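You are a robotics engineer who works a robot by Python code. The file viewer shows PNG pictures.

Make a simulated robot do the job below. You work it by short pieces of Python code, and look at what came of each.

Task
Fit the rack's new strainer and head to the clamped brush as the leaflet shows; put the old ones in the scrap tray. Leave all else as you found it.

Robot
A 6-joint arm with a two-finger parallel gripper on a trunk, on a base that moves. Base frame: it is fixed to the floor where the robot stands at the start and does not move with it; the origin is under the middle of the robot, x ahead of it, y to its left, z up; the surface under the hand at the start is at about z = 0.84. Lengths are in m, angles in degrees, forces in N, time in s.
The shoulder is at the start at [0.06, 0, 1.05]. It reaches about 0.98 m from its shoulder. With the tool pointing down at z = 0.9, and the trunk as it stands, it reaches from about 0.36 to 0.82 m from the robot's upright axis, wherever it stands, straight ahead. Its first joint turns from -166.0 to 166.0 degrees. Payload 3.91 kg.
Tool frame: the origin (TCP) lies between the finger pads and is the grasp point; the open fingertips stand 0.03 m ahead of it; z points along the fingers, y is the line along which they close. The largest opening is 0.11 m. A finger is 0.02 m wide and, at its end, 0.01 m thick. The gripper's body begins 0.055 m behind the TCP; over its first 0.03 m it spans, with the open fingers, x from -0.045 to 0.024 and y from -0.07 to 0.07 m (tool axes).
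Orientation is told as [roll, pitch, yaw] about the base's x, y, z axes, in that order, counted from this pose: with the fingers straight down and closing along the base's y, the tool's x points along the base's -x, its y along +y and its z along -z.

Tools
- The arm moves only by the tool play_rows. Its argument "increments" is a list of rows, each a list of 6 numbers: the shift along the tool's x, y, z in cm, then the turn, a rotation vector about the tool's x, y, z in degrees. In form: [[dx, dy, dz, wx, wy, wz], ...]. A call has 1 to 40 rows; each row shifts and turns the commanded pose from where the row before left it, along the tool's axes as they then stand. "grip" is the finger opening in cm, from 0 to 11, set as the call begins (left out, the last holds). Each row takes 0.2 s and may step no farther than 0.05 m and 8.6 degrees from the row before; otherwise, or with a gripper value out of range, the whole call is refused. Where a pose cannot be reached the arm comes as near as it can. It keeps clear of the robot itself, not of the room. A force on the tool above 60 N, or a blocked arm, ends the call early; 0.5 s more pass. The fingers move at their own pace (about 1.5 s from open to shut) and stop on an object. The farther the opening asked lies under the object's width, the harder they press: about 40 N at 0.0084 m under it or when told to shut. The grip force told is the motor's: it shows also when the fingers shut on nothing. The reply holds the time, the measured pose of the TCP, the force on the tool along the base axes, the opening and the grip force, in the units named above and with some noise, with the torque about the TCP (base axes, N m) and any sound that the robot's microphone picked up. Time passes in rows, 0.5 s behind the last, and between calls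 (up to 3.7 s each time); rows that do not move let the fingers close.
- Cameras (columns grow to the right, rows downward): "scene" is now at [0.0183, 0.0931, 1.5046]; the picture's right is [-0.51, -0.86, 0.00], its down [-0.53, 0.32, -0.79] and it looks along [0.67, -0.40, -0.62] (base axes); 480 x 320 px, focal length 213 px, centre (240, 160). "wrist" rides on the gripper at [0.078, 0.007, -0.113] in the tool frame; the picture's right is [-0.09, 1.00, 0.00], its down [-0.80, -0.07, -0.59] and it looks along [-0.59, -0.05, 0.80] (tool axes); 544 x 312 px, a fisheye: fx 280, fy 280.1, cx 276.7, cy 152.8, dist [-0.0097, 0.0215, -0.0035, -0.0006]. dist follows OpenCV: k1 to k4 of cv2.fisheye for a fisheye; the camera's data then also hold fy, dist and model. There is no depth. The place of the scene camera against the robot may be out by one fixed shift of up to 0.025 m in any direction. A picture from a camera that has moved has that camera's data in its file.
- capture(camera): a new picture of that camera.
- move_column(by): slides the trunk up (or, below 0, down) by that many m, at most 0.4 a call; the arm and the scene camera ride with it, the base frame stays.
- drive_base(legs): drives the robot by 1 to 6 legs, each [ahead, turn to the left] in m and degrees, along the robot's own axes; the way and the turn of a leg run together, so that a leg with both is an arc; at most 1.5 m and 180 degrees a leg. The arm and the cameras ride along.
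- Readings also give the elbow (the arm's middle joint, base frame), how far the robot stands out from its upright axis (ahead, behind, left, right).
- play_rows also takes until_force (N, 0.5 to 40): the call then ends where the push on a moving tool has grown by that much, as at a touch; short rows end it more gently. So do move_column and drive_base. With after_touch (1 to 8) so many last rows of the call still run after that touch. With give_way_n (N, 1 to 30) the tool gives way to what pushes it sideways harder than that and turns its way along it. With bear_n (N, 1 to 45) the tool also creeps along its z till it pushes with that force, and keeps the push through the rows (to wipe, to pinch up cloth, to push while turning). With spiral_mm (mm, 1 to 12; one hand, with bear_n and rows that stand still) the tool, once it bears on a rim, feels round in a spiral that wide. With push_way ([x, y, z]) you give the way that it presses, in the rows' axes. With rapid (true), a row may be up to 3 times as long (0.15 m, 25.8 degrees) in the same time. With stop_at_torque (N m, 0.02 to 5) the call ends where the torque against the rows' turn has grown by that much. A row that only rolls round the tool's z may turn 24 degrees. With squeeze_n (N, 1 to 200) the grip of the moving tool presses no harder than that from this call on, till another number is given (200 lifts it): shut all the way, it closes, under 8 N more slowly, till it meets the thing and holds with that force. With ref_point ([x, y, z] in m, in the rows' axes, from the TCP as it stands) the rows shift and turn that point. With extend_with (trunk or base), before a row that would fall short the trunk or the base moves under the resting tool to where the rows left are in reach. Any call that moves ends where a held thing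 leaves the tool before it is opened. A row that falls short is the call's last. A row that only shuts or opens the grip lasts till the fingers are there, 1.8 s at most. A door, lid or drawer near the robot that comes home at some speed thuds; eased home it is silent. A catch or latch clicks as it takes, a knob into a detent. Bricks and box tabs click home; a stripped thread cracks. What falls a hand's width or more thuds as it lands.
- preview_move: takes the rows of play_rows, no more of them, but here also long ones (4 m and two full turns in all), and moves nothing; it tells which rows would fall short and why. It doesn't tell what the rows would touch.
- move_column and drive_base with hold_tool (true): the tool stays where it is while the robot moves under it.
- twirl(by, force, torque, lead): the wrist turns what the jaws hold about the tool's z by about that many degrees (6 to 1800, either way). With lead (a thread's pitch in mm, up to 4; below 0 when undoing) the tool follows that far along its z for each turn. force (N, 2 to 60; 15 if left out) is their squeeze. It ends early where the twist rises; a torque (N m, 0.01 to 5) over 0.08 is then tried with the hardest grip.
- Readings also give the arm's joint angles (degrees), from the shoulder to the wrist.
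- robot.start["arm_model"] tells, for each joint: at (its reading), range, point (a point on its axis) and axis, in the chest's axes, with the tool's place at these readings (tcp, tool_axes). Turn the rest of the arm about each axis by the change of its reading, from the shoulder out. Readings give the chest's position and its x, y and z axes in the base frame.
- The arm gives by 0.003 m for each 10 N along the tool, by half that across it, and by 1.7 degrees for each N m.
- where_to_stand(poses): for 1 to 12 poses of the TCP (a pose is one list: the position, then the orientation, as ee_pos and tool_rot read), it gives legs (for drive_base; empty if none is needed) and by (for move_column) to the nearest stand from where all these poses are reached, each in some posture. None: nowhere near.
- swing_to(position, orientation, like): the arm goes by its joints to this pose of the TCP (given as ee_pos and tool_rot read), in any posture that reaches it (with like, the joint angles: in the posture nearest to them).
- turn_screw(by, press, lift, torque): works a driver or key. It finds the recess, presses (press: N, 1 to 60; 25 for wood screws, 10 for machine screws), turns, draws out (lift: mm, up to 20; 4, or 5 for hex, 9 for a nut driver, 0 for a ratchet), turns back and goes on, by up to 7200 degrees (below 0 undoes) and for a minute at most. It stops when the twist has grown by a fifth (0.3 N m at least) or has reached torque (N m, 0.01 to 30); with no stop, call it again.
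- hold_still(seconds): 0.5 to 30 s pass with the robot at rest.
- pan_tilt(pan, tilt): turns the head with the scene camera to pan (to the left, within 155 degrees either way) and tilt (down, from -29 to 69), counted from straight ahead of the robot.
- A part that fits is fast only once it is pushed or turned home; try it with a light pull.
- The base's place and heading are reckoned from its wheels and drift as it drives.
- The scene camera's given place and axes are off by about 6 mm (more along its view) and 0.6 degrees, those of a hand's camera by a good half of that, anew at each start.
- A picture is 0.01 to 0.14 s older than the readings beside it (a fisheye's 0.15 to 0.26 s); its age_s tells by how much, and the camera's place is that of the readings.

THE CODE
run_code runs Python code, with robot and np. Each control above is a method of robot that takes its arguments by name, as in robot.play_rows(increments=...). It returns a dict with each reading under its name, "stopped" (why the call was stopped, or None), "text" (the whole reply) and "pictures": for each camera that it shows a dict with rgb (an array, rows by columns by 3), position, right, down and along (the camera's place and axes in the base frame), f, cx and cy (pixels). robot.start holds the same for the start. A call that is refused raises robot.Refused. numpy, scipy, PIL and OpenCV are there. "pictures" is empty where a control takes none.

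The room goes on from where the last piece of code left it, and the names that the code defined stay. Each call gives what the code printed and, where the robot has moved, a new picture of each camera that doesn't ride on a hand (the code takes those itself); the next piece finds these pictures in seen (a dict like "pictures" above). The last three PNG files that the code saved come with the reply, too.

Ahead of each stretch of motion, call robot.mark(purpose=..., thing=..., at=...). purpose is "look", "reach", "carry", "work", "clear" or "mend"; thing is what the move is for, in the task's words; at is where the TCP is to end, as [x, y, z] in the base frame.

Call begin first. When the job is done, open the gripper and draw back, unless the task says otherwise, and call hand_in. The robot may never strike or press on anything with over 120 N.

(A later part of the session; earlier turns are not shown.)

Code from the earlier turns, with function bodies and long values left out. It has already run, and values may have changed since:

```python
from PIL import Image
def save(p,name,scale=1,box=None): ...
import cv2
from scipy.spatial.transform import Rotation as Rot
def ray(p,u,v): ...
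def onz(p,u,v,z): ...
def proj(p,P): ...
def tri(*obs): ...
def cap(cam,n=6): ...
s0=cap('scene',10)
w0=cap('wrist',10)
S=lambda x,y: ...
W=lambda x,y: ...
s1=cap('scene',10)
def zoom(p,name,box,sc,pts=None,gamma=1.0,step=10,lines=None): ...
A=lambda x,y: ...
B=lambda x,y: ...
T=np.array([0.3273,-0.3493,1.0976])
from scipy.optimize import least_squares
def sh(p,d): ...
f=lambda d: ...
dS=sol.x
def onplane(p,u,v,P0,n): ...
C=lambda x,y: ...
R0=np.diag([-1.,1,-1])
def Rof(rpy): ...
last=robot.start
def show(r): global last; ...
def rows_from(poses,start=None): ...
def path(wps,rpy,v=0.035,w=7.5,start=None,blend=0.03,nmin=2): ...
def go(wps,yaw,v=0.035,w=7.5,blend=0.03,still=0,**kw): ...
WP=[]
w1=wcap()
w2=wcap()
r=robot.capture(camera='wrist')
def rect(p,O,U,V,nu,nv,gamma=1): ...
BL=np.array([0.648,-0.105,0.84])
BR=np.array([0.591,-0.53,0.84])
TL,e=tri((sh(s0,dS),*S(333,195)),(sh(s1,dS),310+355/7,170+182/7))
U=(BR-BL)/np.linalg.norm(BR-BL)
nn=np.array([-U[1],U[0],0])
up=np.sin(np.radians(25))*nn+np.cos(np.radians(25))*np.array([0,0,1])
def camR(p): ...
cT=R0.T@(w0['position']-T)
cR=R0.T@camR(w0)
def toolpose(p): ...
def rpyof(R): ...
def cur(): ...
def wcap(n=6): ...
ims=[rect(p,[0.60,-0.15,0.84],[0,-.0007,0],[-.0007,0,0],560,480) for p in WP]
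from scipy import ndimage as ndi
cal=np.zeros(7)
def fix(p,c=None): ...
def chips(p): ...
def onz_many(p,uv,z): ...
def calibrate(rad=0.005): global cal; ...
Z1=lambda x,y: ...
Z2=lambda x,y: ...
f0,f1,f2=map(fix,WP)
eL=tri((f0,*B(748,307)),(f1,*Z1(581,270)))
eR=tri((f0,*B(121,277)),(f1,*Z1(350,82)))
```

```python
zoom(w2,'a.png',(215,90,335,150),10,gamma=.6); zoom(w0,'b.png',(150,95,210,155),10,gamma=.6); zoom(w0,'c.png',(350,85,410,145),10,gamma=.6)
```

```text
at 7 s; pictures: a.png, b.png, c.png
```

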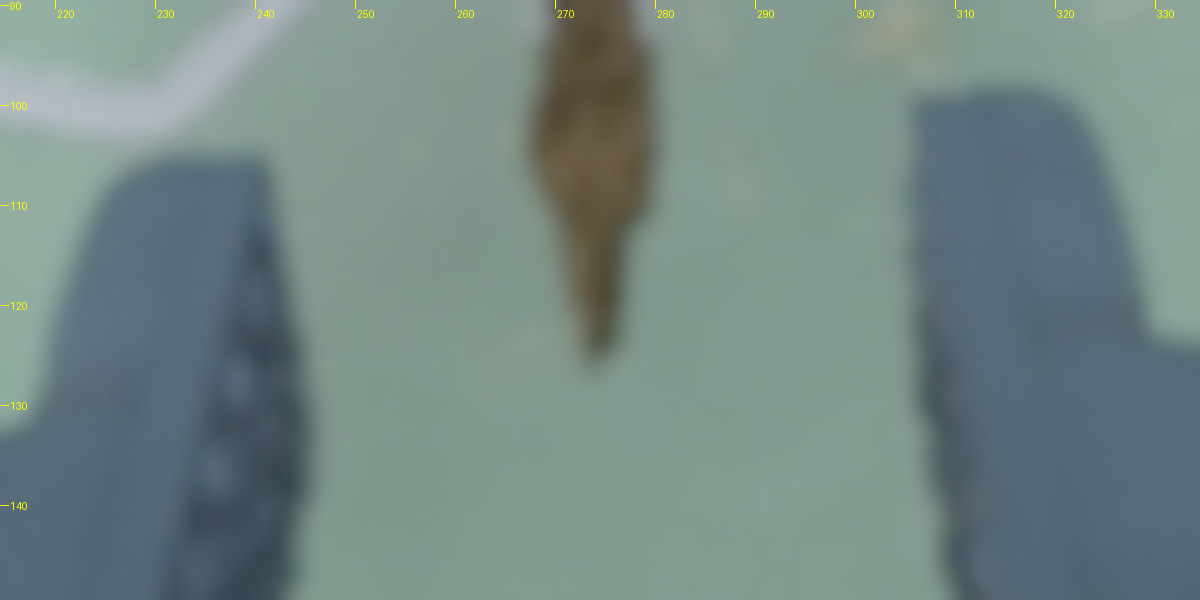

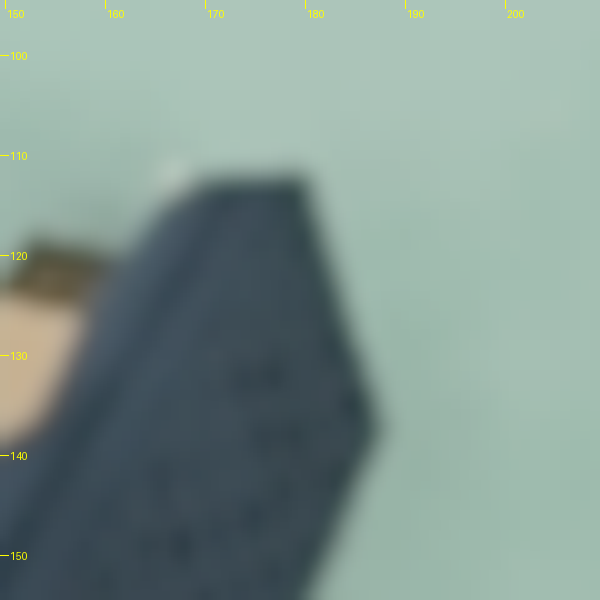

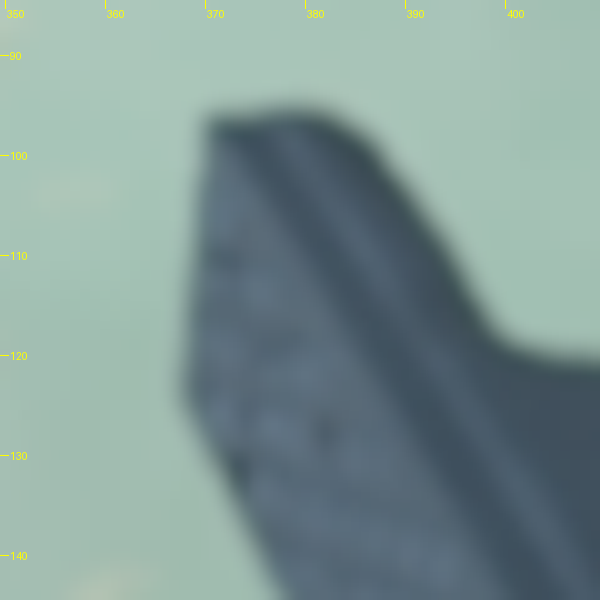

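```python
FC=[(1,-.055,180.3,111.7),(-1,-.055,187.6,137.3),(1,.055,370,96),(-1,.055,367.7,124),(1,-.01755,241.2,104.9),(1,.01755,305.7,99.1),(-1,-.01755,245.8,133)]
def toolcam(c=None):
    q=dict(w0); q['tcp']=np.zeros(3); q['R']=np.eye(3); return fix(q,c)
cal=np.r_[np.zeros(6),.84,0,0,0]
def calibrate(rad=0.005):
    global cal
    from scipy.cluster.hierarchy import fclusterdata
    idx=[];uv=[];P=[]
    for i,p in enumerate(WP):
        c=chips(p)
        if len(c) and not p.get('skip'): idx+=[i]*len(c); uv+=list(c); P+=list(onz_many(fix(p),c,cal[6]))
    idx=np.array(idx);uv=np.array(uv);P=np.array(P)
    lab=fclusterdata(P[:,:2],rad,'distance',method='average')
    keep=np.array([(lab==l).sum()>1 and len(set(idx[lab==l]))==(lab==l).sum() for l in lab])
    idx,uv,lab=idx[keep],uv[keep],np.unique(lab[keep],return_inverse=True)[1]
    def res(c):
        Q=np.zeros((len(idx),3)); F={i:fix(WP[i],c) for i in set(idx)}; w=np.zeros(len(idx))
        for i in F: Q[idx==i]=onz_many(F[i],uv[idx==i],c[6]); w[idx==i]=1/np.sum((Q[idx==i]-F[i]['position'])**2,1)
        M=np.stack([np.bincount(lab,Q[:,j]*w)/np.bincount(lab,w) for j in range(3)],1)[lab]
        e=np.zeros((len(idx),2))
        for i in F: e[idx==i]=proj(F[i],M[idx==i])-uv[idx==i]
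        fe=proj(toolcam(c),[[a*(.0095+c[7]),y+np.sign(y)*c[8],.03+c[9]] for a,y,_,_ in FC])-[[u,v] for _,_,u,v in FC]
        return np.r_[e.ravel()/0.4,fe.ravel()/0.3,c[:3]/0.002,c[3:6]/0.004,(c[6]-.84)/0.005,c[7:10]/0.001]
    s=least_squares(res,cal,loss='soft_l1',f_scale=2,x_scale=0.001); cal=s.x
    print('n',len(idx),'cal mm/mrad',np.round(cal*1000,2),'sd',np.round(np.sqrt(np.diag(np.linalg.inv(s.jac.T@s.jac)))*1000,2),'med px',np.median(np.abs(s.fun[:2*len(idx)]))*.4,'fing',np.round(s.fun[2*len(idx):-10]*.3,2))
calibrate()
f0,f1,f2=map(fix,WP)
eL=tri((f0,*B(748,307)),(f1,*Z1(581,270)));eR=tri((f0,*B(121,277)),(f1,*Z1(350,82))); print(eL,eR,(eL[0]+eR[0])/2)
print('tip',tri((f1,*Z1(463,543)),(f2,*Z2(539,508))))
print('pFL',tri((f0,*B(706,113)),(f1,*Z1(627,183)),(f2,*Z2(657,261))))
print('pFR',tri((f0,*B(200,90)),(f1,*Z1(446,28)),(f2,*Z2(646,19))))
def axisfit(obs,x0):
    # obs: (pic,u,v,side) points on the outline of an upright cylinder
    def res(x):
        o=[]
        for p,u,v in obs:
            c,d=ray(p,u,v); n=np.array([-d[1],d[0]]); n/=np.linalg.norm(n); o.append(abs((x[:2]-c[:2])@n)-x[2])
        return np.array(o)*1000
    s=least_squares(res,x0,x_scale=.001); return s.x,s.fun
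print(axisfit([(f0,*B(381,700)),(f0,*B(561,700)),(f1,239.5,96),(f1,261.8,100),(f2,260.6,67),(f2,287.2,67)],[.437,-.342,.01]))
def circ(c,r,z): 
    t=np.linspace(0,2*np.pi,40); return np.stack([c[0]+r*np.cos(t),c[1]+r*np.sin(t),z+0*t],1)
def boxl(c,yaw,a,b,z):
    e=np.array([np.cos(np.radians(yaw)),np.sin(np.radians(yaw))]); g=np.array([-e[1],e[0]])
    return [np.r_[np.array(c[:2])+i*a*e+j*b*g,z] for i,j in((1,1),(1,-1),(-1,-1),(-1,1),(1,1))]
AX=axisfit([(f0,*B(381,700)),(f0,*B(561,700)),(f1,239.5,96),(f1,261.8,100),(f2,260.6,67),(f2,287.2,67)],[.437,-.342,.01])[0]
L=[circ(AX,AX[2],.944),circ(AX,AX[2],.965),boxl(AX,-8,.005,.014,.985),boxl(AX,-8,.005,.014,1.0)]
zoom(f1,'a.png',(215,60,285,160),10,gamma=.6,lines=L); zoom(f2,'b.png',(240,30,310,130),10,gamma=.6,lines=L); zoom(f0,'c.png',(260,110,330,200),10,gamma=.6,lines=L)
```

```text
n 54 cal mm/mrad [  1.17   0.71   1.84   0.95  -8.7    1.65 842.59  -0.05   0.83  -0.34] sd [0.45 0.25 1.03 1.15 1.91 1.61 1.76 0.1  0.16 0.92] med px 0.16621933647266474 fing [-0.32 -0.14  0.32  0.42 -0.01  0.02 -0.21 -0.07 -0.17 -0.09  0.13  0.36
  0.13 -0.44]
(array([ 0.447 , -0.2899,  0.8425]), [0.0003301626028681438, 0.000330162602868247]) (array([ 0.4342, -0.3926,  0.8394]), [0.0005747753159252712, 0.0005747753159251921]) [ 0.4406 -0.3412  0.841 ]
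tip (array([ 0.44  , -0.3278,  1.0363]), [0.0004494774126928104, 0.0004494774126927984])
pFL (array([ 0.4098, -0.2971,  0.8467]), [0.00047861454658276113, 0.000973128409022997, 0.0005660203025480454])
pFR (array([ 0.3988, -0.3758,  0.848 ]), [0.0006145539655864346, 0.0011471886020378971, 0.0009013669351690871])
(array([ 0.4379, -0.341 ,  0.0113]), array([-0.1018, -0.0366, -0.1198, -0.149 ,  0.1889,  0.2182]))
at 7 s; pictures: a.png, b.png, c.png
```

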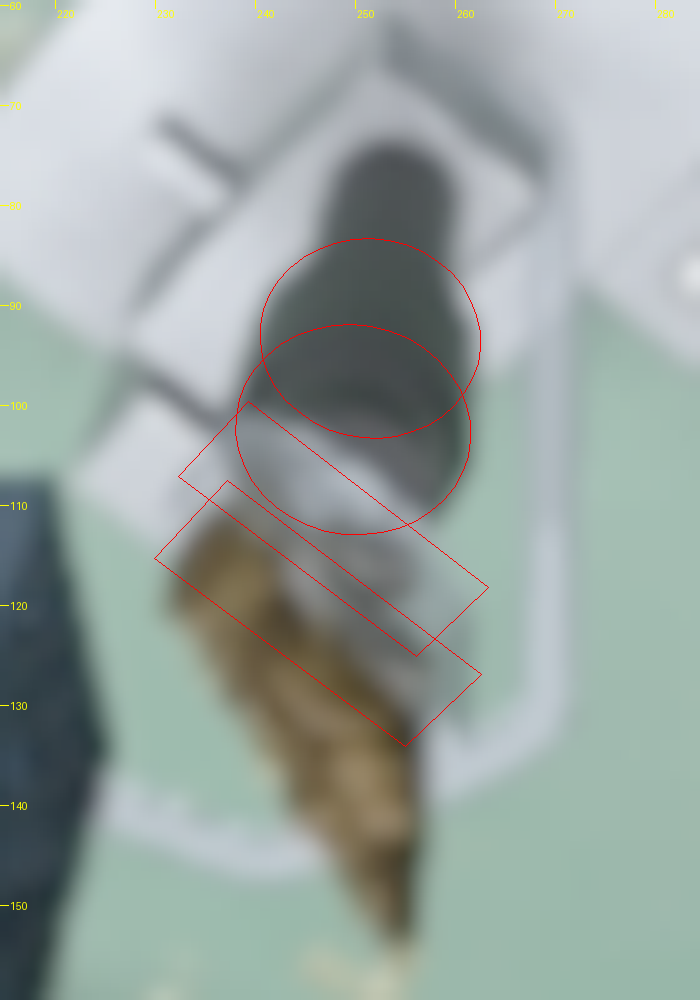

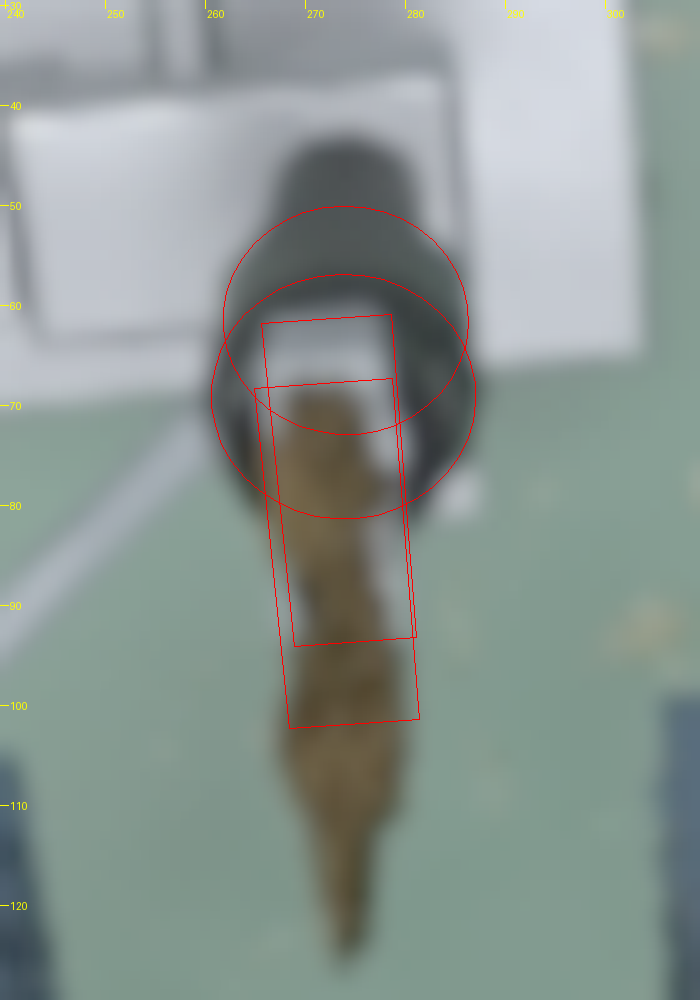

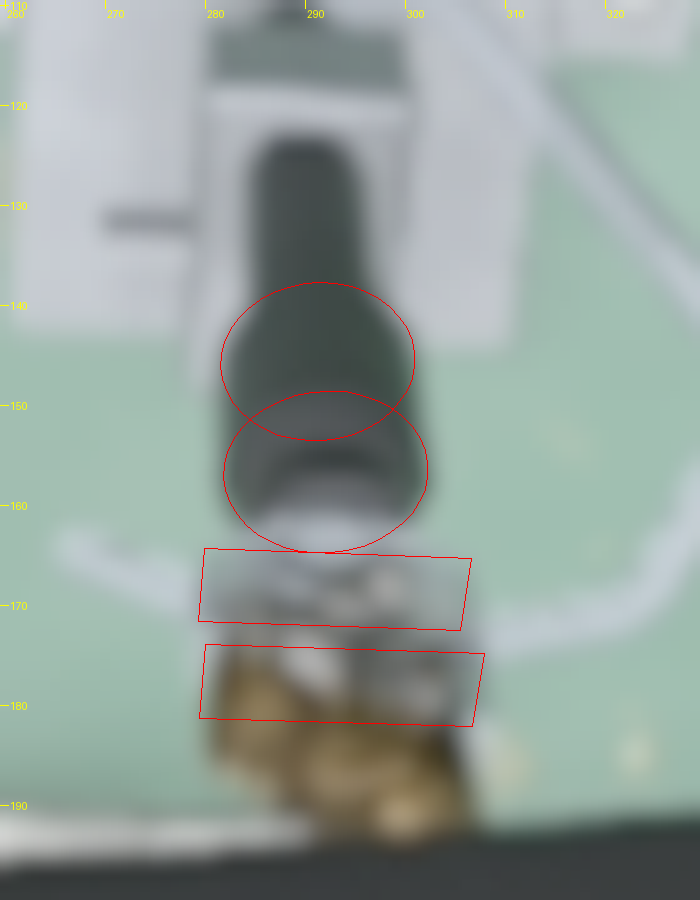

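```python
def go(wps,yaw,v=0.035,w=7.5,blend=0.03,still=0,**kw):
    rpy=[0,0,yaw] if np.isscalar(yaw) else yaw
    return show(robot.play_rows(increments=path(wps,rpy,v,w,start=cur(),blend=blend)+[[0]*6]*still,**kw))
robot.mark(purpose='reach',thing='old head',at=[0.4385,-0.341,1.016])
go([[0.4385,-0.341,1.055],[0.4385,-0.341,1.016]],82.3,v=0.018,grip=2.6)
w3=wcap(); f3=fix(w3)
zoom(f3,'a.png',(215,60,335,190),8,gamma=.6,lines=L)
s=cap('scene'); zoom(s,'b.png',(375,160,460,235),12,gamma=.6)
```

```text
{'t': 8.0, 'ee_pos': [0.44, -0.3422, 1.0158], 'tool_rot': [0.2, -0.2, 82.2], 'wrist_force': [0.1, -0.2, -0.6], 'torque': [-0.02, -0.02, 0.01], 'gripper_width': 0.026, 'grip_force': 0.1, 'stopped': None}
   J [41.9, 22.5, 0.0, 102.9, 0.1, 54.8, -124.2] chest [-0.0001, -0.0008, 1.051] {"joints allow a turn about the tool's z of": [290.0, -40.0]}
pic 3 [ 0.4414 -0.3403  1.016 ] [ 0.1009 -0.2318 82.1933]
at 8 s; pictures: scene, a.png, b.png
```

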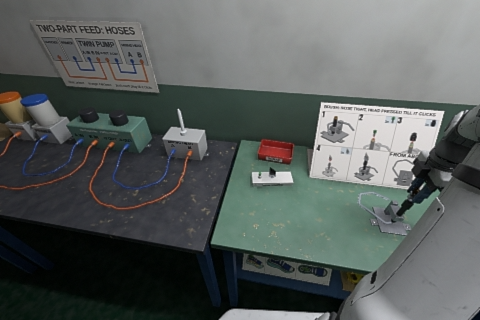

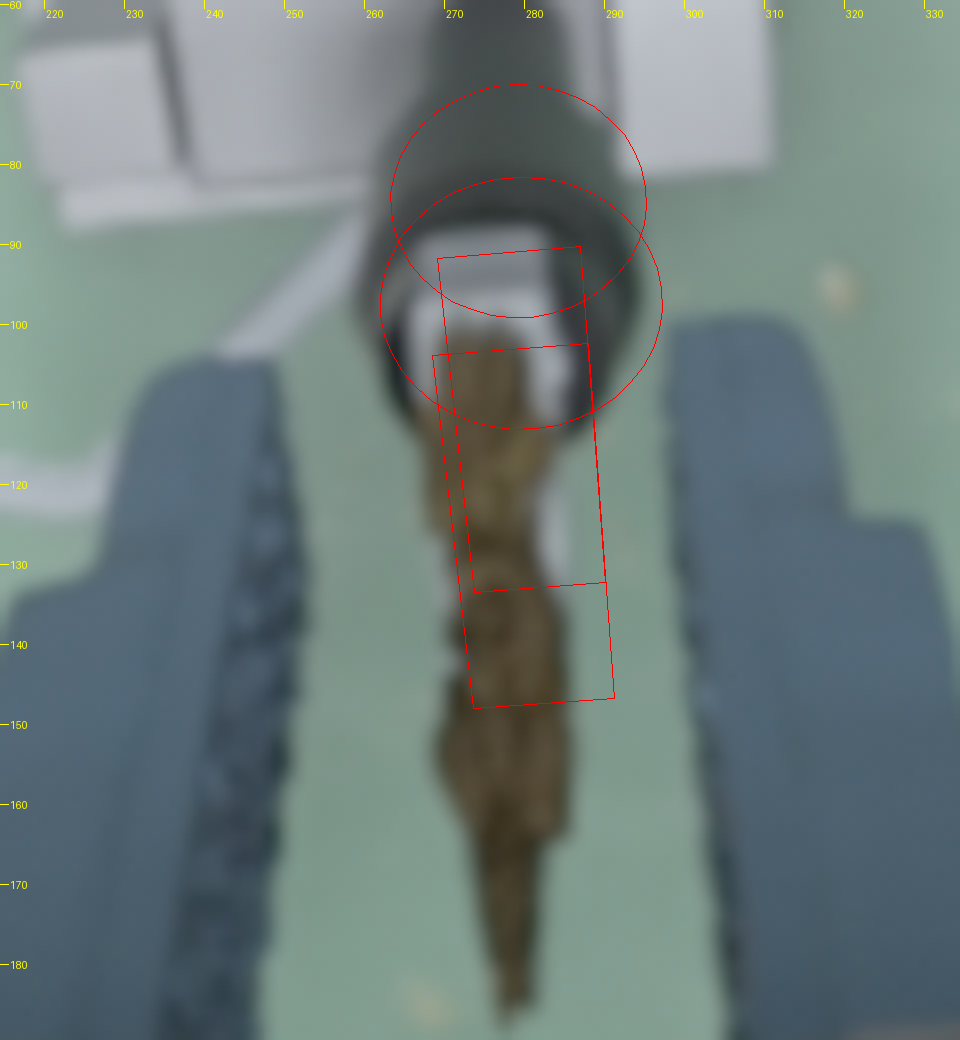

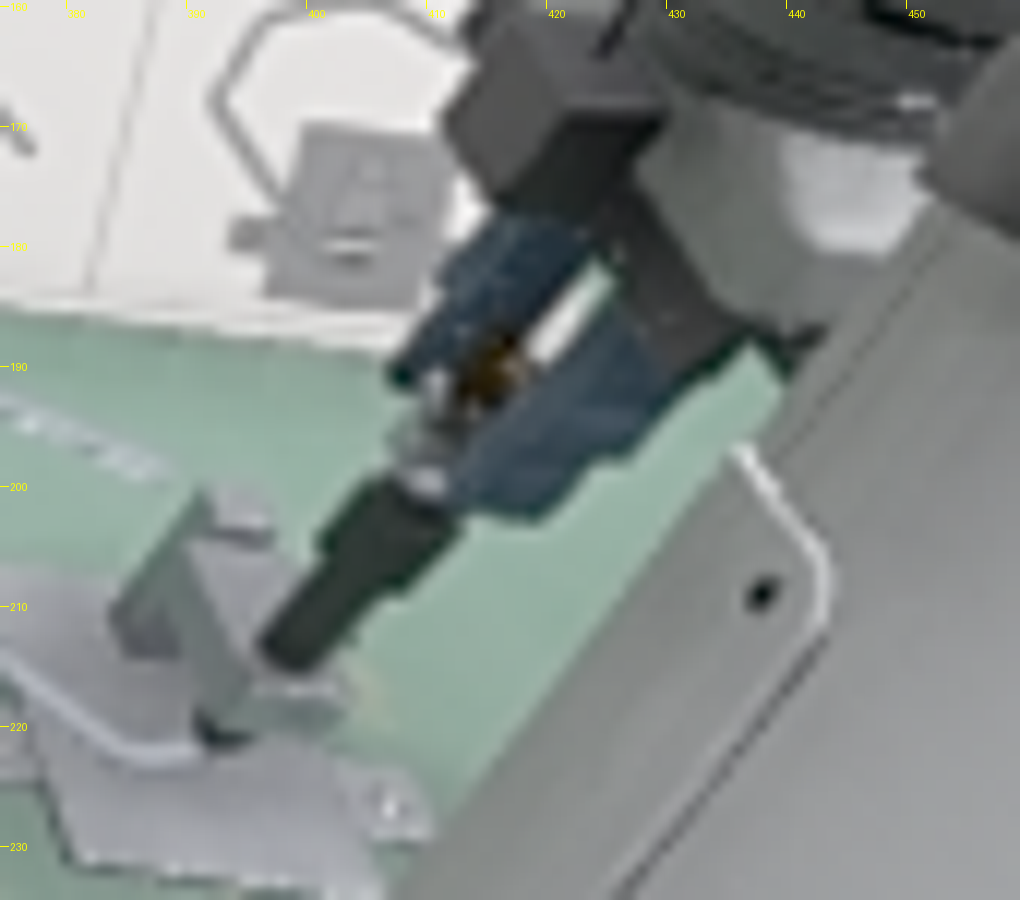

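```python
for i in range(4):
    p=robot.capture(camera='wrist')['pictures']['wrist']; print(p['position'],p['along'],p['age_s'],toolpose(p)[0])
am=robot.start['arm_model']
def fk(r):
    q=np.array(r['joint angles'])-am['at']; p=np.array(am['tcp']); R=np.array(am['tool_axes']).T
    for j in range(6,-1,-1):
        Q=Rot.from_rotvec(np.array(am['axis'][j])*q[j],degrees=True).as_matrix(); p=Q@(p-am['point'][j])+am['point'][j]; R=Q@R
    return p+r['chest position'],rpyof(R)
print(fk(last)); print(last['text'])
print(fk({'joint angles':[46.1, 13.4, 0.0, 103.3, 0.0, 63.3, -86.1],'chest position':[-0.0004, -0.0007, 1.051]}))
print(fk({'joint angles':[42.4, 18.4, 0.0, 98.1, 0.1, 63.6, -125.1],'chest position':[-0.0003, -0.0007, 1.051]}))
tc=toolcam()
for uv,z in [((275.8,96),.051),((274.5,88),.031),((274.5,95.5),.02)]:
    print(onz(tc,*uv,z))
zoom(f3,'a.png',(180,0,380,200),5,gamma=.7,step=20,pts=np.vstack([onz_many(f2,chips(w2),cal[6])]))
```

```text
[ 0.4234 -0.4175  1.1294] [ 0.1308  0.5827 -0.8021] 0.207 [ 0.4414 -0.3403  1.016 ]
[ 0.4234 -0.4175  1.1294] [ 0.1308  0.5827 -0.8021] 0.207 [ 0.4414 -0.3403  1.016 ]
[ 0.4234 -0.4175  1.1294] [ 0.1308  0.5827 -0.8021] 0.207 [ 0.4414 -0.3403  1.016 ]
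[ 0.4234 -0.4175  1.1294] [ 0.1308  0.5827 -0.8021] 0.207 [ 0.4414 -0.3403  1.016 ]
(array([ 0.4403, -0.3416,  1.0177]), array([ 0.1261, -0.18  , 82.242 ]))
t: 8.0
ee_pos: [0.44, -0.3422, 1.0158]
tool_rot: [0.2, -0.2, 82.2]
wrist_force: [0.1, -0.2, -0.6]
torque: [-0.02, -0.02, 0.01]
gripper_width: 0.026
grip_force: 0.1
joint angles: [41.9, 22.5, 0.0, 102.9, 0.1, 54.8, -124.2]
elbow: [0.1992, -0.1281, 1.4036]
joints allow a turn about the tool's z of: [290.0, -40.0]
trunk travel left (down, up): [-0.475, 0.135]
robot x, y, heading: [0.0022, -0.0, -0.1]
stands out: [0.5, 0.26, 0.263, 0.444]
chest position: [-0.0001, -0.0008, 1.051]
chest axes: [[1.0, 0.0, -0.0002], [0.0, 1.0, 0.0001], [0.0002, -0.0001, 1.0]]
head pan, tilt: [3.1, 42.0]
(array([ 0.3903, -0.3444,  1.094 ]), array([ 0.0052,  0.0038, 40.    ]))
(array([ 0.4363, -0.3441,  1.0825]), array([ 0.0369, -0.131 , 82.6554]))
[0.003  0.0008 0.051 ]
[0.0174 0.0015 0.031 ]
[0.0179 0.0016 0.02  ]
at 8 s; pictures: a.png
```

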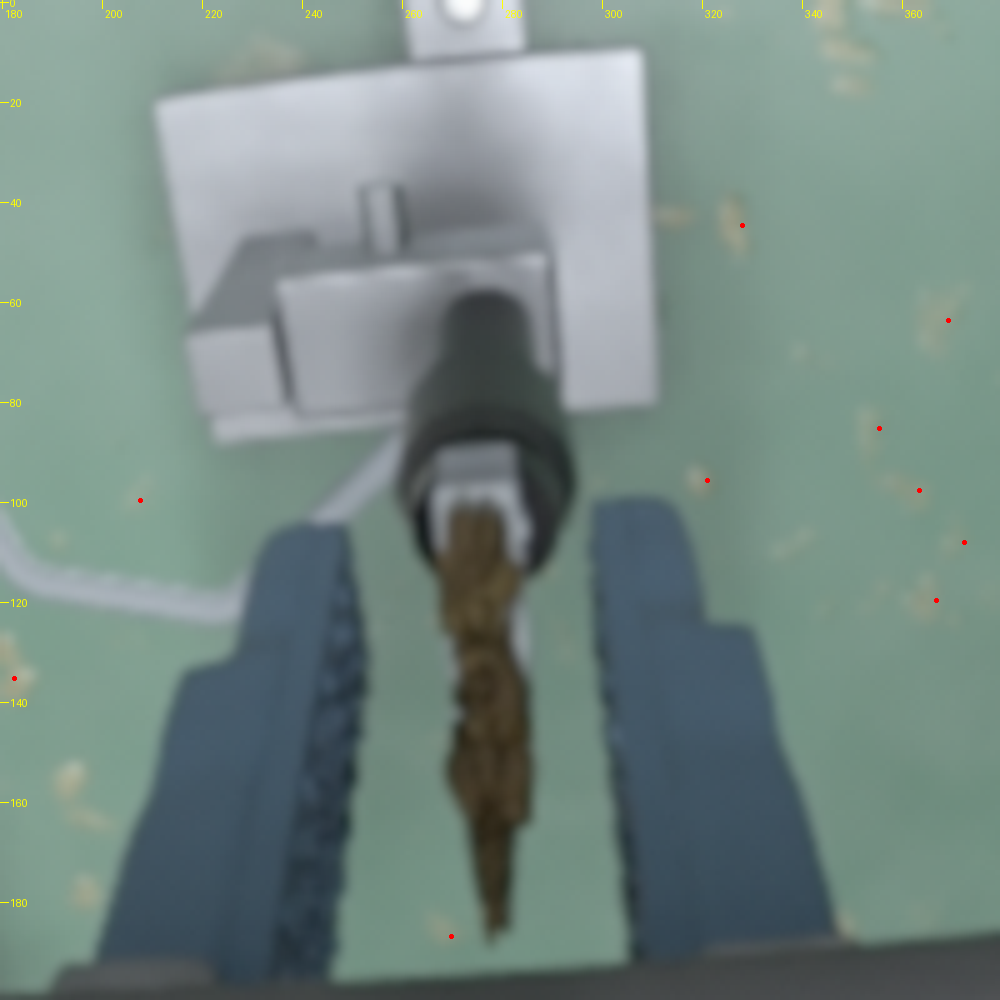

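```python
def est(r):
    p,a=fk(r); d=(np.array(r['tool_rot'])-a+180)%360-180
    return .5*(p-[0,0,.0017])+.5*np.array(r['ee_pos']),Rof(a+.4*d)
def cur(): return est(last)
rs=[robot.start,{'joint angles':[46.1, 13.4, 0.0, 103.3, 0.0, 63.3, -86.1],'chest position':[-0.0004, -0.0007, 1.051],'ee_pos':[0.3907, -0.3432, 1.0924],'tool_rot':[0,.1,40]},
{'joint angles':[42.4, 18.4, 0.0, 98.1, 0.1, 63.6, -125.1],'chest position':[-0.0003, -0.0007, 1.051],'ee_pos':[0.4364, -0.3442, 1.0806],'tool_rot':[.1,-.2,82.7]},last]
for p,r in zip(WP,rs):
    t,R=est(r); p['tcp0']=p['tcp']=.85*t+.15*toolpose(p)[0]; p['R0']=p['R']=R
def wcap(n=4):
    p=cap('wrist',n); t,R=cur(); p['tcp0']=p['tcp']=.85*t+.15*toolpose(p)[0]; p['R0']=p['R']=R; p['gw']=last['gripper_width']; WP.append(p); print('pic',len(WP)-1,p['tcp'],rpyof(p['R']),'cam',toolpose(p)[0],'fk',fk(last)[0]); return p
def calibrate(rad=0.005):
    global cal
    from scipy.cluster.hierarchy import fclusterdata
    idx=[];uv=[];P=[]
    for i,p in enumerate(WP):
        c=chips(p)
        if len(c) and not p.get('skip'): idx+=[i]*len(c); uv+=list(c); P+=list(onz_many(fix(p),c,cal[6]))
    idx=np.array(idx);uv=np.array(uv);P=np.array(P)
    lab=fclusterdata(P[:,:2],rad,'distance',method='average')
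    keep=np.array([(lab==l).sum()>1 and len(set(idx[lab==l]))==(lab==l).sum() for l in lab])
    idx,uv,lab=idx[keep],uv[keep],np.unique(lab[keep],return_inverse=True)[1]
    I=sorted(set(idx))
    def res(c):
        for k,i in enumerate(I):
            d=c[10+6*k:16+6*k]; WP[i]['tcp']=WP[i]['tcp0']+d[:3]; WP[i]['R']=Rot.from_rotvec(d[3:]).as_matrix()@WP[i]['R0']
        Q=np.zeros((len(idx),3)); F={i:fix(WP[i],c) for i in I}; w=np.zeros(len(idx))
        for i in F: Q[idx==i]=onz_many(F[i],uv[idx==i],c[6]); w[idx==i]=1/np.sum((Q[idx==i]-F[i]['position'])**2,1)
        M=np.stack([np.bincount(lab,Q[:,j]*w)/np.bincount(lab,w) for j in range(3)],1)[lab]
        e=np.zeros((len(idx),2))
        for i in F: e[idx==i]=proj(F[i],M[idx==i])-uv[idx==i]
        fe=proj(toolcam(c),[[a*(.0095+c[7]),y+np.sign(y)*c[8],.03+c[9]] for a,y,_,_ in FC])-[[u,v] for _,_,u,v in FC]
        return np.r_[e.ravel()/0.25,fe.ravel()/0.3,c[:3]/0.0025,c[3:6]/0.005,(c[6]-.84)/0.005,c[7:10]/0.001,(c[10:].reshape(-1,6)/[.0004,.0004,.0004,.001,.001,.001]).ravel()]
    s=least_squares(res,np.r_[cal,np.zeros(6*len(I))],loss='soft_l1',f_scale=2,x_scale=0.001,max_nfev=15); res(s.x); cal=s.x[:10]
    print('n',len(idx),'cal mm/mrad',np.round(cal*1000,2),'sd',np.round(np.sqrt(np.diag(np.linalg.inv(s.jac.T@s.jac)))[:10]*1000,2),'med px',np.median(np.abs(s.fun[:2*len(idx)]))*.25,'max off',np.abs(s.x[10:].reshape(-1,6)).max(0)*1000)
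calibrate()
f0,f1,f2,f3=map(fix,WP)
AX,e=axisfit([(f0,*B(381,700)),(f0,*B(561,700)),(f1,239.5,96),(f1,261.8,100),(f2,260.6,67),(f2,287.2,67),(f3,258.8,96),(f3,294.5,96)],[.437,-.342,.01]);print(AX,e)
print('tip',tri((f1,254.8,155.5),(f2,273.8,126.5),(f3,277.8,188)))
for f,uv in [(f2,(271.5,59.7)),(f2,(271.5,64.5)),(f3,(274.5,88)),(f3,(274.5,95.5))]:
    print(onplane(f,*uv,[AX[0]-.0019,AX[1]-.0135,0],[.136,.99,0]))
print(w3['tcp'])
```

```text
n 75 cal mm/mrad [  0.88   1.43   1.14   5.2   -4.99   2.34 834.99  -0.04   0.94  -0.37] sd [0.45 0.35 1.07 1.72 2.08 1.8  1.92 0.1  0.17 0.95] med px 0.08501163515770571 max off [0.425  0.4117 2.1381 0.9477 1.1718 2.6163]
[ 0.4391 -0.3408  0.0116] [-0.1328 -0.3224 -0.3761 -0.0402 -0.0262  0.3013  0.5099  0.0866]
tip (array([ 0.4415, -0.3271,  1.0325]), [0.00033442252054888185, 0.0004734431232856782, 0.00024301268675307877])
[ 0.4377 -0.3543  0.9739]
[ 0.4374 -0.3543  0.9862]
[ 0.4376 -0.3543  0.976 ]
[ 0.4375 -0.3543  0.9866]
[ 0.4402 -0.3421  1.0181]
at 8 s; pictures: none, as the robot has not moved
```

```python
show(robot.hold_still(seconds=0.5))
w3old=WP.pop(); w3=wcap()
calibrate()
zoom(w3,'a.png',(245,70,305,130),12,gamma=.6); zoom(w3old,'b.png',(245,70,305,130),12,gamma=.6)
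```

```text
{'t': 8.5, 'ee_pos': [0.44, -0.3421, 1.0158], 'tool_rot': [0.1, -0.2, 82.2], 'wrist_force': [-0.4, -0.1, 0.2], 'torque': [0.0, -0.01, -0.01], 'gripper_width': 0.026, 'grip_force': 0.0, 'stopped': None}
   J [41.9, 22.5, 0.0, 102.9, 0.1, 54.7, -124.2] chest [-0.0002, -0.0007, 1.051] {'mean force': [-0.45, -0.1, 0.14]}
pic 3 [ 0.4404 -0.3417  1.0159] [ 0.066  -0.1543 82.2253] cam [ 0.4413 -0.3401  1.016 ] fk [ 0.4404 -0.3418  1.0177]
n 77 cal mm/mrad [  1.04   1.34   1.67   4.72  -7.37   2.2  838.42  -0.05   0.86  -0.33] sd [0.44 0.33 1.06 1.63 1.91 1.77 1.62 0.1  0.16 0.94] med px 0.08733600265956909 max off [0.4782 0.3507 0.2952 0.7409 0.8783 2.9122]
at 9 s; pictures: scene, a.png, b.png
```

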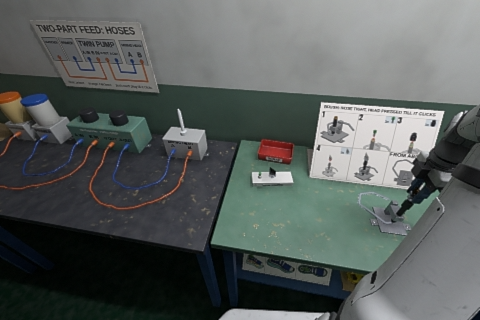

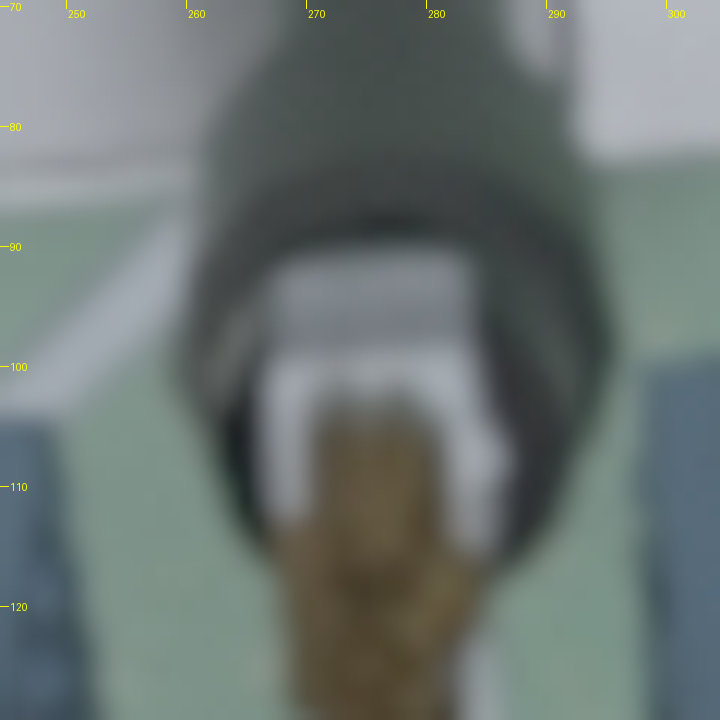

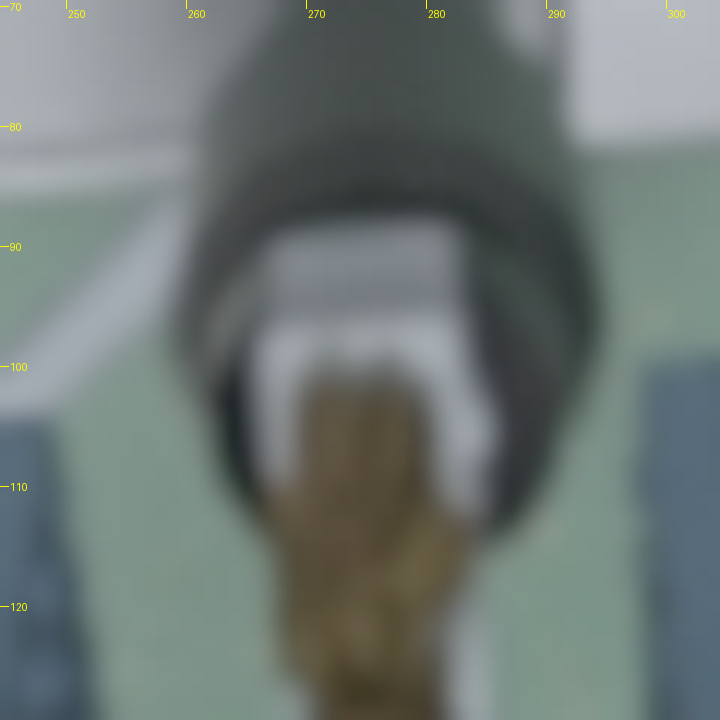

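```python
import inspect
w1['sig']=w2['sig']=[.0015,.0005,.0005,.001,.001,.015]
def calibrate(rad=0.005):
    global cal
    from scipy.cluster.hierarchy import fclusterdata
    idx=[];uv=[];P=[]
    for i,p in enumerate(WP):
        c=chips(p)
        if len(c) and not p.get('skip'): idx+=[i]*len(c); uv+=list(c); P+=list(onz_many(fix(p),c,cal[6]))
    idx=np.array(idx);uv=np.array(uv);P=np.array(P)
    lab=fclusterdata(P[:,:2],rad,'distance',method='average')
    keep=np.array([(lab==l).sum()>1 and len(set(idx[lab==l]))==(lab==l).sum() for l in lab])
    idx,uv,lab=idx[keep],uv[keep],np.unique(lab[keep],return_inverse=True)[1]
    I=sorted(set(idx)); sig=np.array([WP[i].get('sig',[.0004,.0004,.0004,.001,.001,.001]) for i in I])
    def res(c):
        for k,i in enumerate(I):
            d=c[10+6*k:16+6*k]; WP[i]['tcp']=WP[i]['tcp0']+d[:3]; WP[i]['R']=Rot.from_rotvec(d[3:]).as_matrix()@WP[i]['R0']
        Q=np.zeros((len(idx),3)); F={i:fix(WP[i],c) for i in I}; w=np.zeros(len(idx))
        for i in F: Q[idx==i]=onz_many(F[i],uv[idx==i],c[6]); w[idx==i]=1/np.sum((Q[idx==i]-F[i]['position'])**2,1)
        M=np.stack([np.bincount(lab,Q[:,j]*w)/np.bincount(lab,w) for j in range(3)],1)[lab]
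        e=np.zeros((len(idx),2))
        for i in F: e[idx==i]=proj(F[i],M[idx==i])-uv[idx==i]
        fe=proj(toolcam(c),[[a*(.0095+c[7]),y+np.sign(y)*c[8],.03+c[9]] for a,y,_,_ in FC])-[[u,v] for _,_,u,v in FC]
        return np.r_[e.ravel()/0.25,fe.ravel()/0.3,c[:3]/0.0025,c[3:6]/0.005,(c[6]-.84)/0.005,c[7:10]/0.001,(c[10:].reshape(-1,6)/sig).ravel()]
    s=least_squares(res,np.r_[cal,np.zeros(6*len(I))],loss='soft_l1',f_scale=2,x_scale=0.001,max_nfev=12); res(s.x); cal=s.x[:10]
    print('n',len(idx),'cal mm/mrad',np.round(cal*1000,2),'sd',np.round(np.sqrt(np.diag(np.linalg.inv(s.jac.T@s.jac)))[:10]*1000,2),'med px',np.median(np.abs(s.fun[:2*len(idx)]))*.25,'max off',np.abs(s.x[10:].reshape(-1,6)).max(0)*1000)
calibrate()
f0,f1,f2,f3=map(fix,WP)
NOSEOBS=[(0,*B(381,700)),(0,*B(561,700)),(1,239.5,96),(1,261.8,100),(2,260.6,67),(2,287.2,67),(3,259,98),(3,295.7,98)]
AX,e=axisfit([(fix(WP[i]),u,v) for i,u,v in NOSEOBS],[.437,-.342,.01]);print(AX,e)
for f,uv in [(f2,(271.5,59.7)),(f2,(271.5,64.5)),(f3,(275.3,90.2)),(f3,(275.2,98.3))]:
    print(onplane(f,*uv,[AX[0]-.0019,AX[1]-.0135,0],[.136,.99,0]))
for v in(137.5,150,154,157,160.5,165,170): print(v,onplane(f0,292,v,[AX[0]-.005,AX[1],0],[1,0,0]),onplane(f0,292,v,[AX[0]-.008,AX[1],0],[1,0,0])[2],onplane(f0,292,v,[AX[0]-.0113,AX[1],0],[1,0,0])[2])
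print(w3['tcp'])
L=[circ(AX,AX[2],.942),circ(AX,AX[2],.963),boxl(AX,-8,.005,.0138,.979),boxl(AX,-8,.005,.0138,.991)]
zoom(f1,'a.png',(215,60,285,160),10,gamma=.6,lines=L); zoom(f3,'b.png',(240,50,310,150),10,gamma=.6,lines=L); zoom(f0,'c.png',(260,110,330,200),10,gamma=.6,lines=L)
```

```text
n 77 cal mm/mrad [  0.97   1.11   1.66   3.51  -7.04   1.67 837.81  -0.05   0.85  -0.35] sd [0.44 0.35 1.06 1.7  1.93 1.78 1.63 0.1  0.16 0.94] med px 0.08496366692288149 max off [1.0809 0.3348 0.4305 0.4602 0.2881 6.7438]
[ 0.4386 -0.3407  0.0116] [-0.1162 -0.4562 -0.4993  0.0381 -0.0697  0.2985  0.6705  0.1343]
[ 0.4371 -0.3543  0.9749]
[ 0.4369 -0.3542  0.987 ]
[ 0.4371 -0.3542  0.9775]
[ 0.4371 -0.3542  0.9884]
137.5 [ 0.4336 -0.3394  0.9317] 0.9361560085630867 0.9410828210790925
150 [ 0.4336 -0.3405  0.9567] 0.9608179933873022 0.9652999946174662
154 [ 0.4336 -0.3408  0.9641] 0.9680879943575711 0.9724388715722633
157 [ 0.4336 -0.341   0.9695] 0.9733639009810241 0.9776196202907105
160.5 [ 0.4336 -0.3413  0.9756] 0.9793387119810896 0.9834866677274399
165 [ 0.4336 -0.3416  0.9831] 0.9867517906440083 0.9907660417807904
170 [ 0.4336 -0.3419  0.9911] 0.9946577533135031 0.9985294100303348
[ 0.4402 -0.342   1.0159]
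at 9 s; pictures: a.png, b.png, c.png
```

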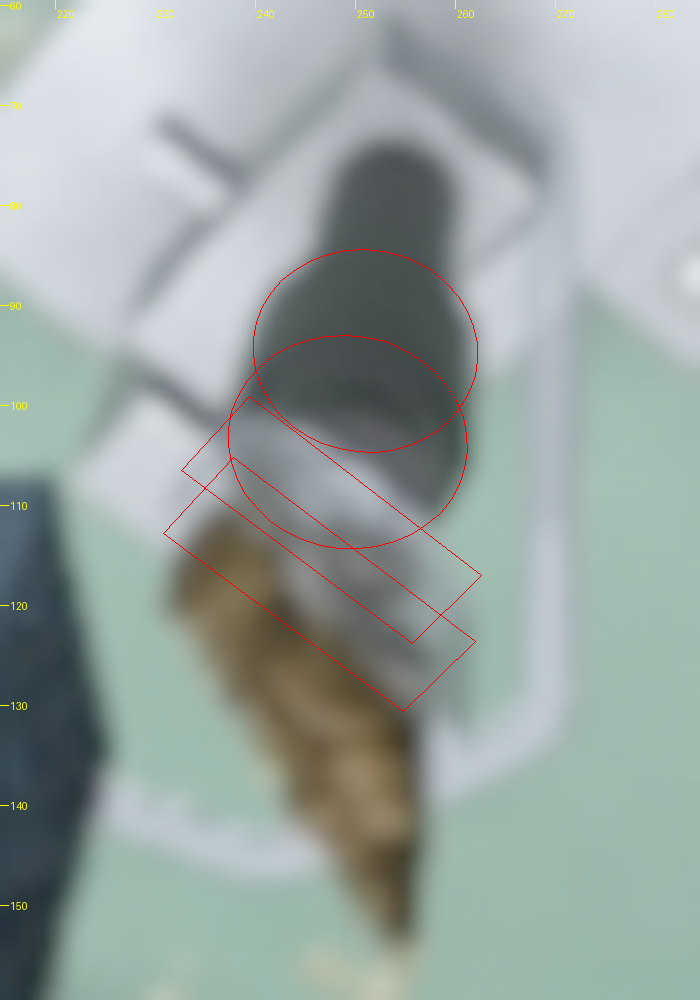

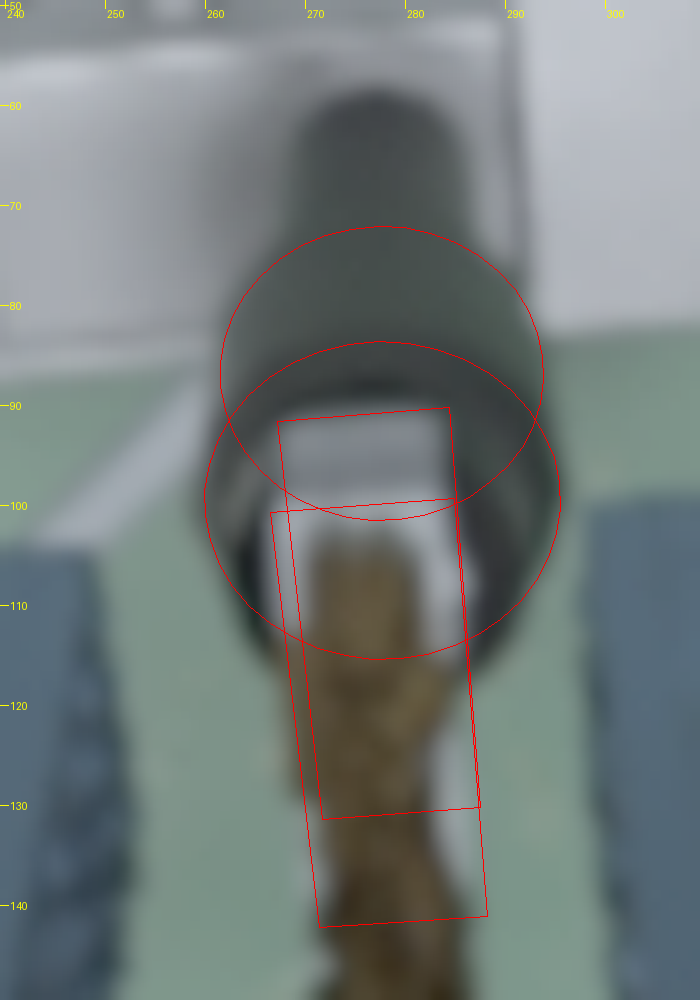

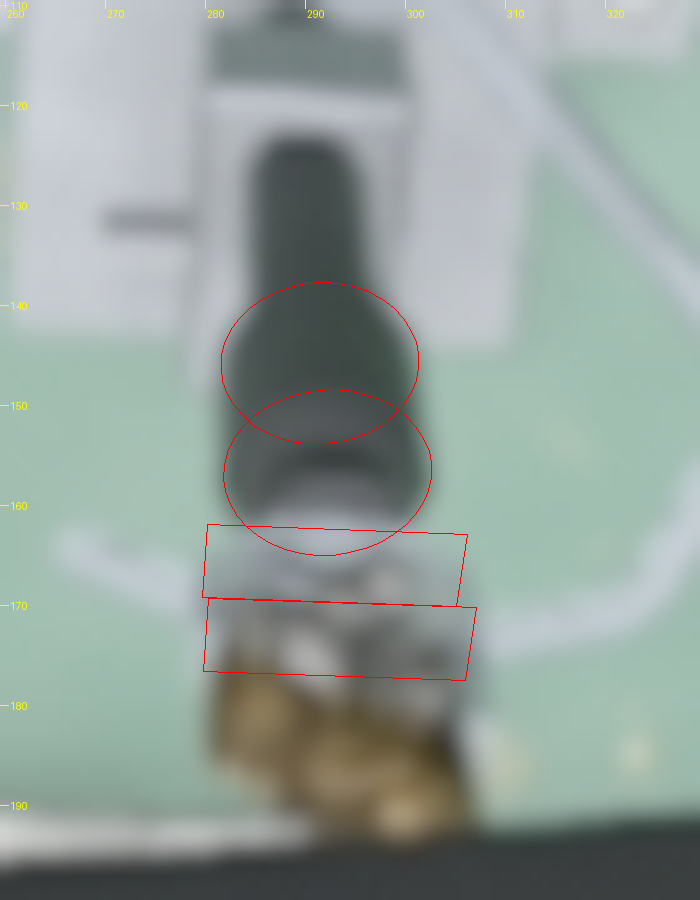

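```python
def rel(d,n=1,dyaw=0,still=0,**kw):
    p,R=cur(); poses=[(p+np.array(d)*(k+1)/n,Rot.from_euler('z',dyaw*(k+1)/n,degrees=True).as_matrix()@R) for k in range(n)]
    return show(robot.play_rows(increments=rows_from(poses,(p,R))+[[0]*6]*still,**kw))
robot.mark(purpose='reach',thing='old head',at=[0.4388,-0.3408,1.014])
rel([-.0013,.001,-.002],1,still=5,grip=0)
w4=wcap(); zoom(w4,'a.png',(215,60,335,190),8,gamma=.6)
```

```text
{'t': 9.8, 'ee_pos': [0.4388, -0.3393, 1.014], 'tool_rot': [0.0, 0.4, 82.2], 'wrist_force': [-1.0, -0.5, -0.6], 'torque': [-0.02, 0.05, 0.02], 'gripper_width': 0.0077, 'grip_force': 40.4, 'stopped': None}
   J [41.7, 22.3, 0.0, 103.7, -0.4, 53.8, -123.7] chest [-0.0002, -0.0008, 1.051] {'mean force': [-0.05, -0.15, 0.1], "joints allow a turn about the tool's z of": [290.0, -40.0]}
pic 4 [ 0.4392 -0.3398  1.0137] [ 0.0121  0.3878 82.2214] cam [ 0.4405 -0.34    1.0138] fk [ 0.4391 -0.3402  1.015 ]
at 10 s; pictures: scene, a.png
```

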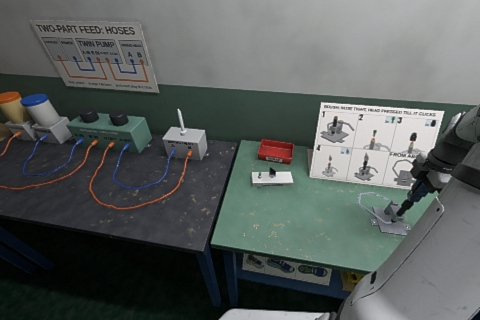

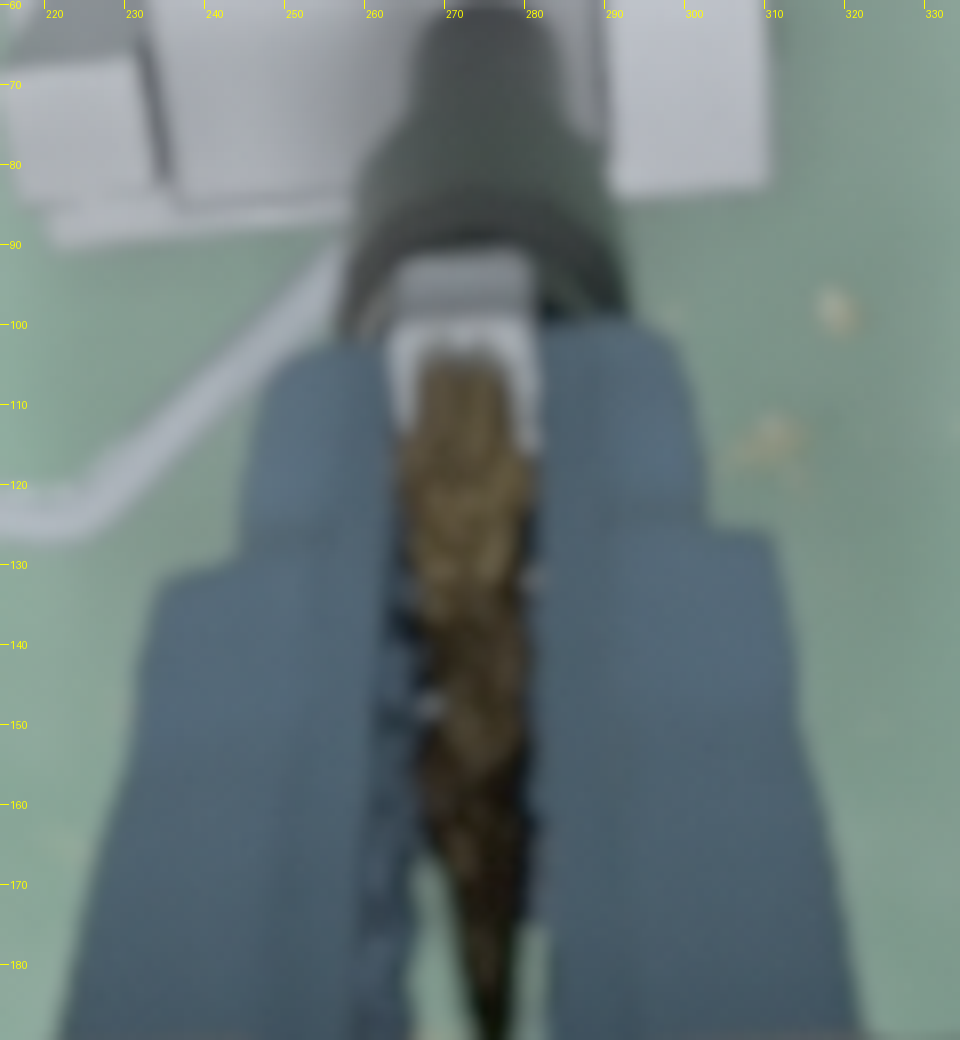

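```python
rHeadSeat=last
robot.mark(purpose='work',thing='old head',at=[0.439,-0.340,1.049])
r=rel([0,0,.035],9,still=1,until_force=38); print(r['text'])
w5=wcap(); zoom(w5,'a.png',(215,40,335,170),8,gamma=.6)
s5=cap('scene'); zoom(s5,'b.png',(375,160,460,235),12,gamma=.6)
```

```text
{'t': 12.0, 'ee_pos': [0.4377, -0.3392, 1.048], 'tool_rot': [0.0, 0.3, 82.2], 'wrist_force': [-0.3, 0.8, 0.3], 'torque': [-0.01, 0.01, 0.02], 'gripper_width': 0.0077, 'grip_force': 39.7, 'stopped': None}
   J [41.8, 19.8, 0.0, 101.4, -0.3, 58.5, -123.8] chest [-0.0002, -0.0008, 1.051] {"joints allow a turn about the tool's z of": [290.0, -40.0], 'heard': 'pop'}
t: 12.0
ee_pos: [0.4377, -0.3392, 1.048]
tool_rot: [0.0, 0.3, 82.2]
wrist_force: [-0.3, 0.8, 0.3]
torque: [-0.01, 0.01, 0.02]
gripper_width: 0.0077
grip_force: 39.7
joint angles: [41.8, 19.8, 0.0, 101.4, -0.3, 58.5, -123.8]
elbow: [0.1874, -0.1125, 1.4099]
joints allow a turn about the tool's z of: [290.0, -40.0]
trunk travel left (down, up): [-0.475, 0.135]
robot x, y, heading: [0.0022, -0.0, -0.1]
stands out: [0.497, 0.26, 0.263, 0.441]
chest position: [-0.0002, -0.0008, 1.051]
chest axes: [[1.0, 0.0, -0.0001], [0.0, 1.0, 0.0001], [0.0001, -0.0001, 1.0]]
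head pan, tilt: [3.1, 42.0]
heard: pop
pic 5 [ 0.4378 -0.3395  1.0483] [-0.0599  0.3479 82.1734] cam [ 0.4377 -0.3387  1.0482] fk [ 0.438  -0.3401  1.0504]
at 12 s; pictures: scene, a.png, b.png
```

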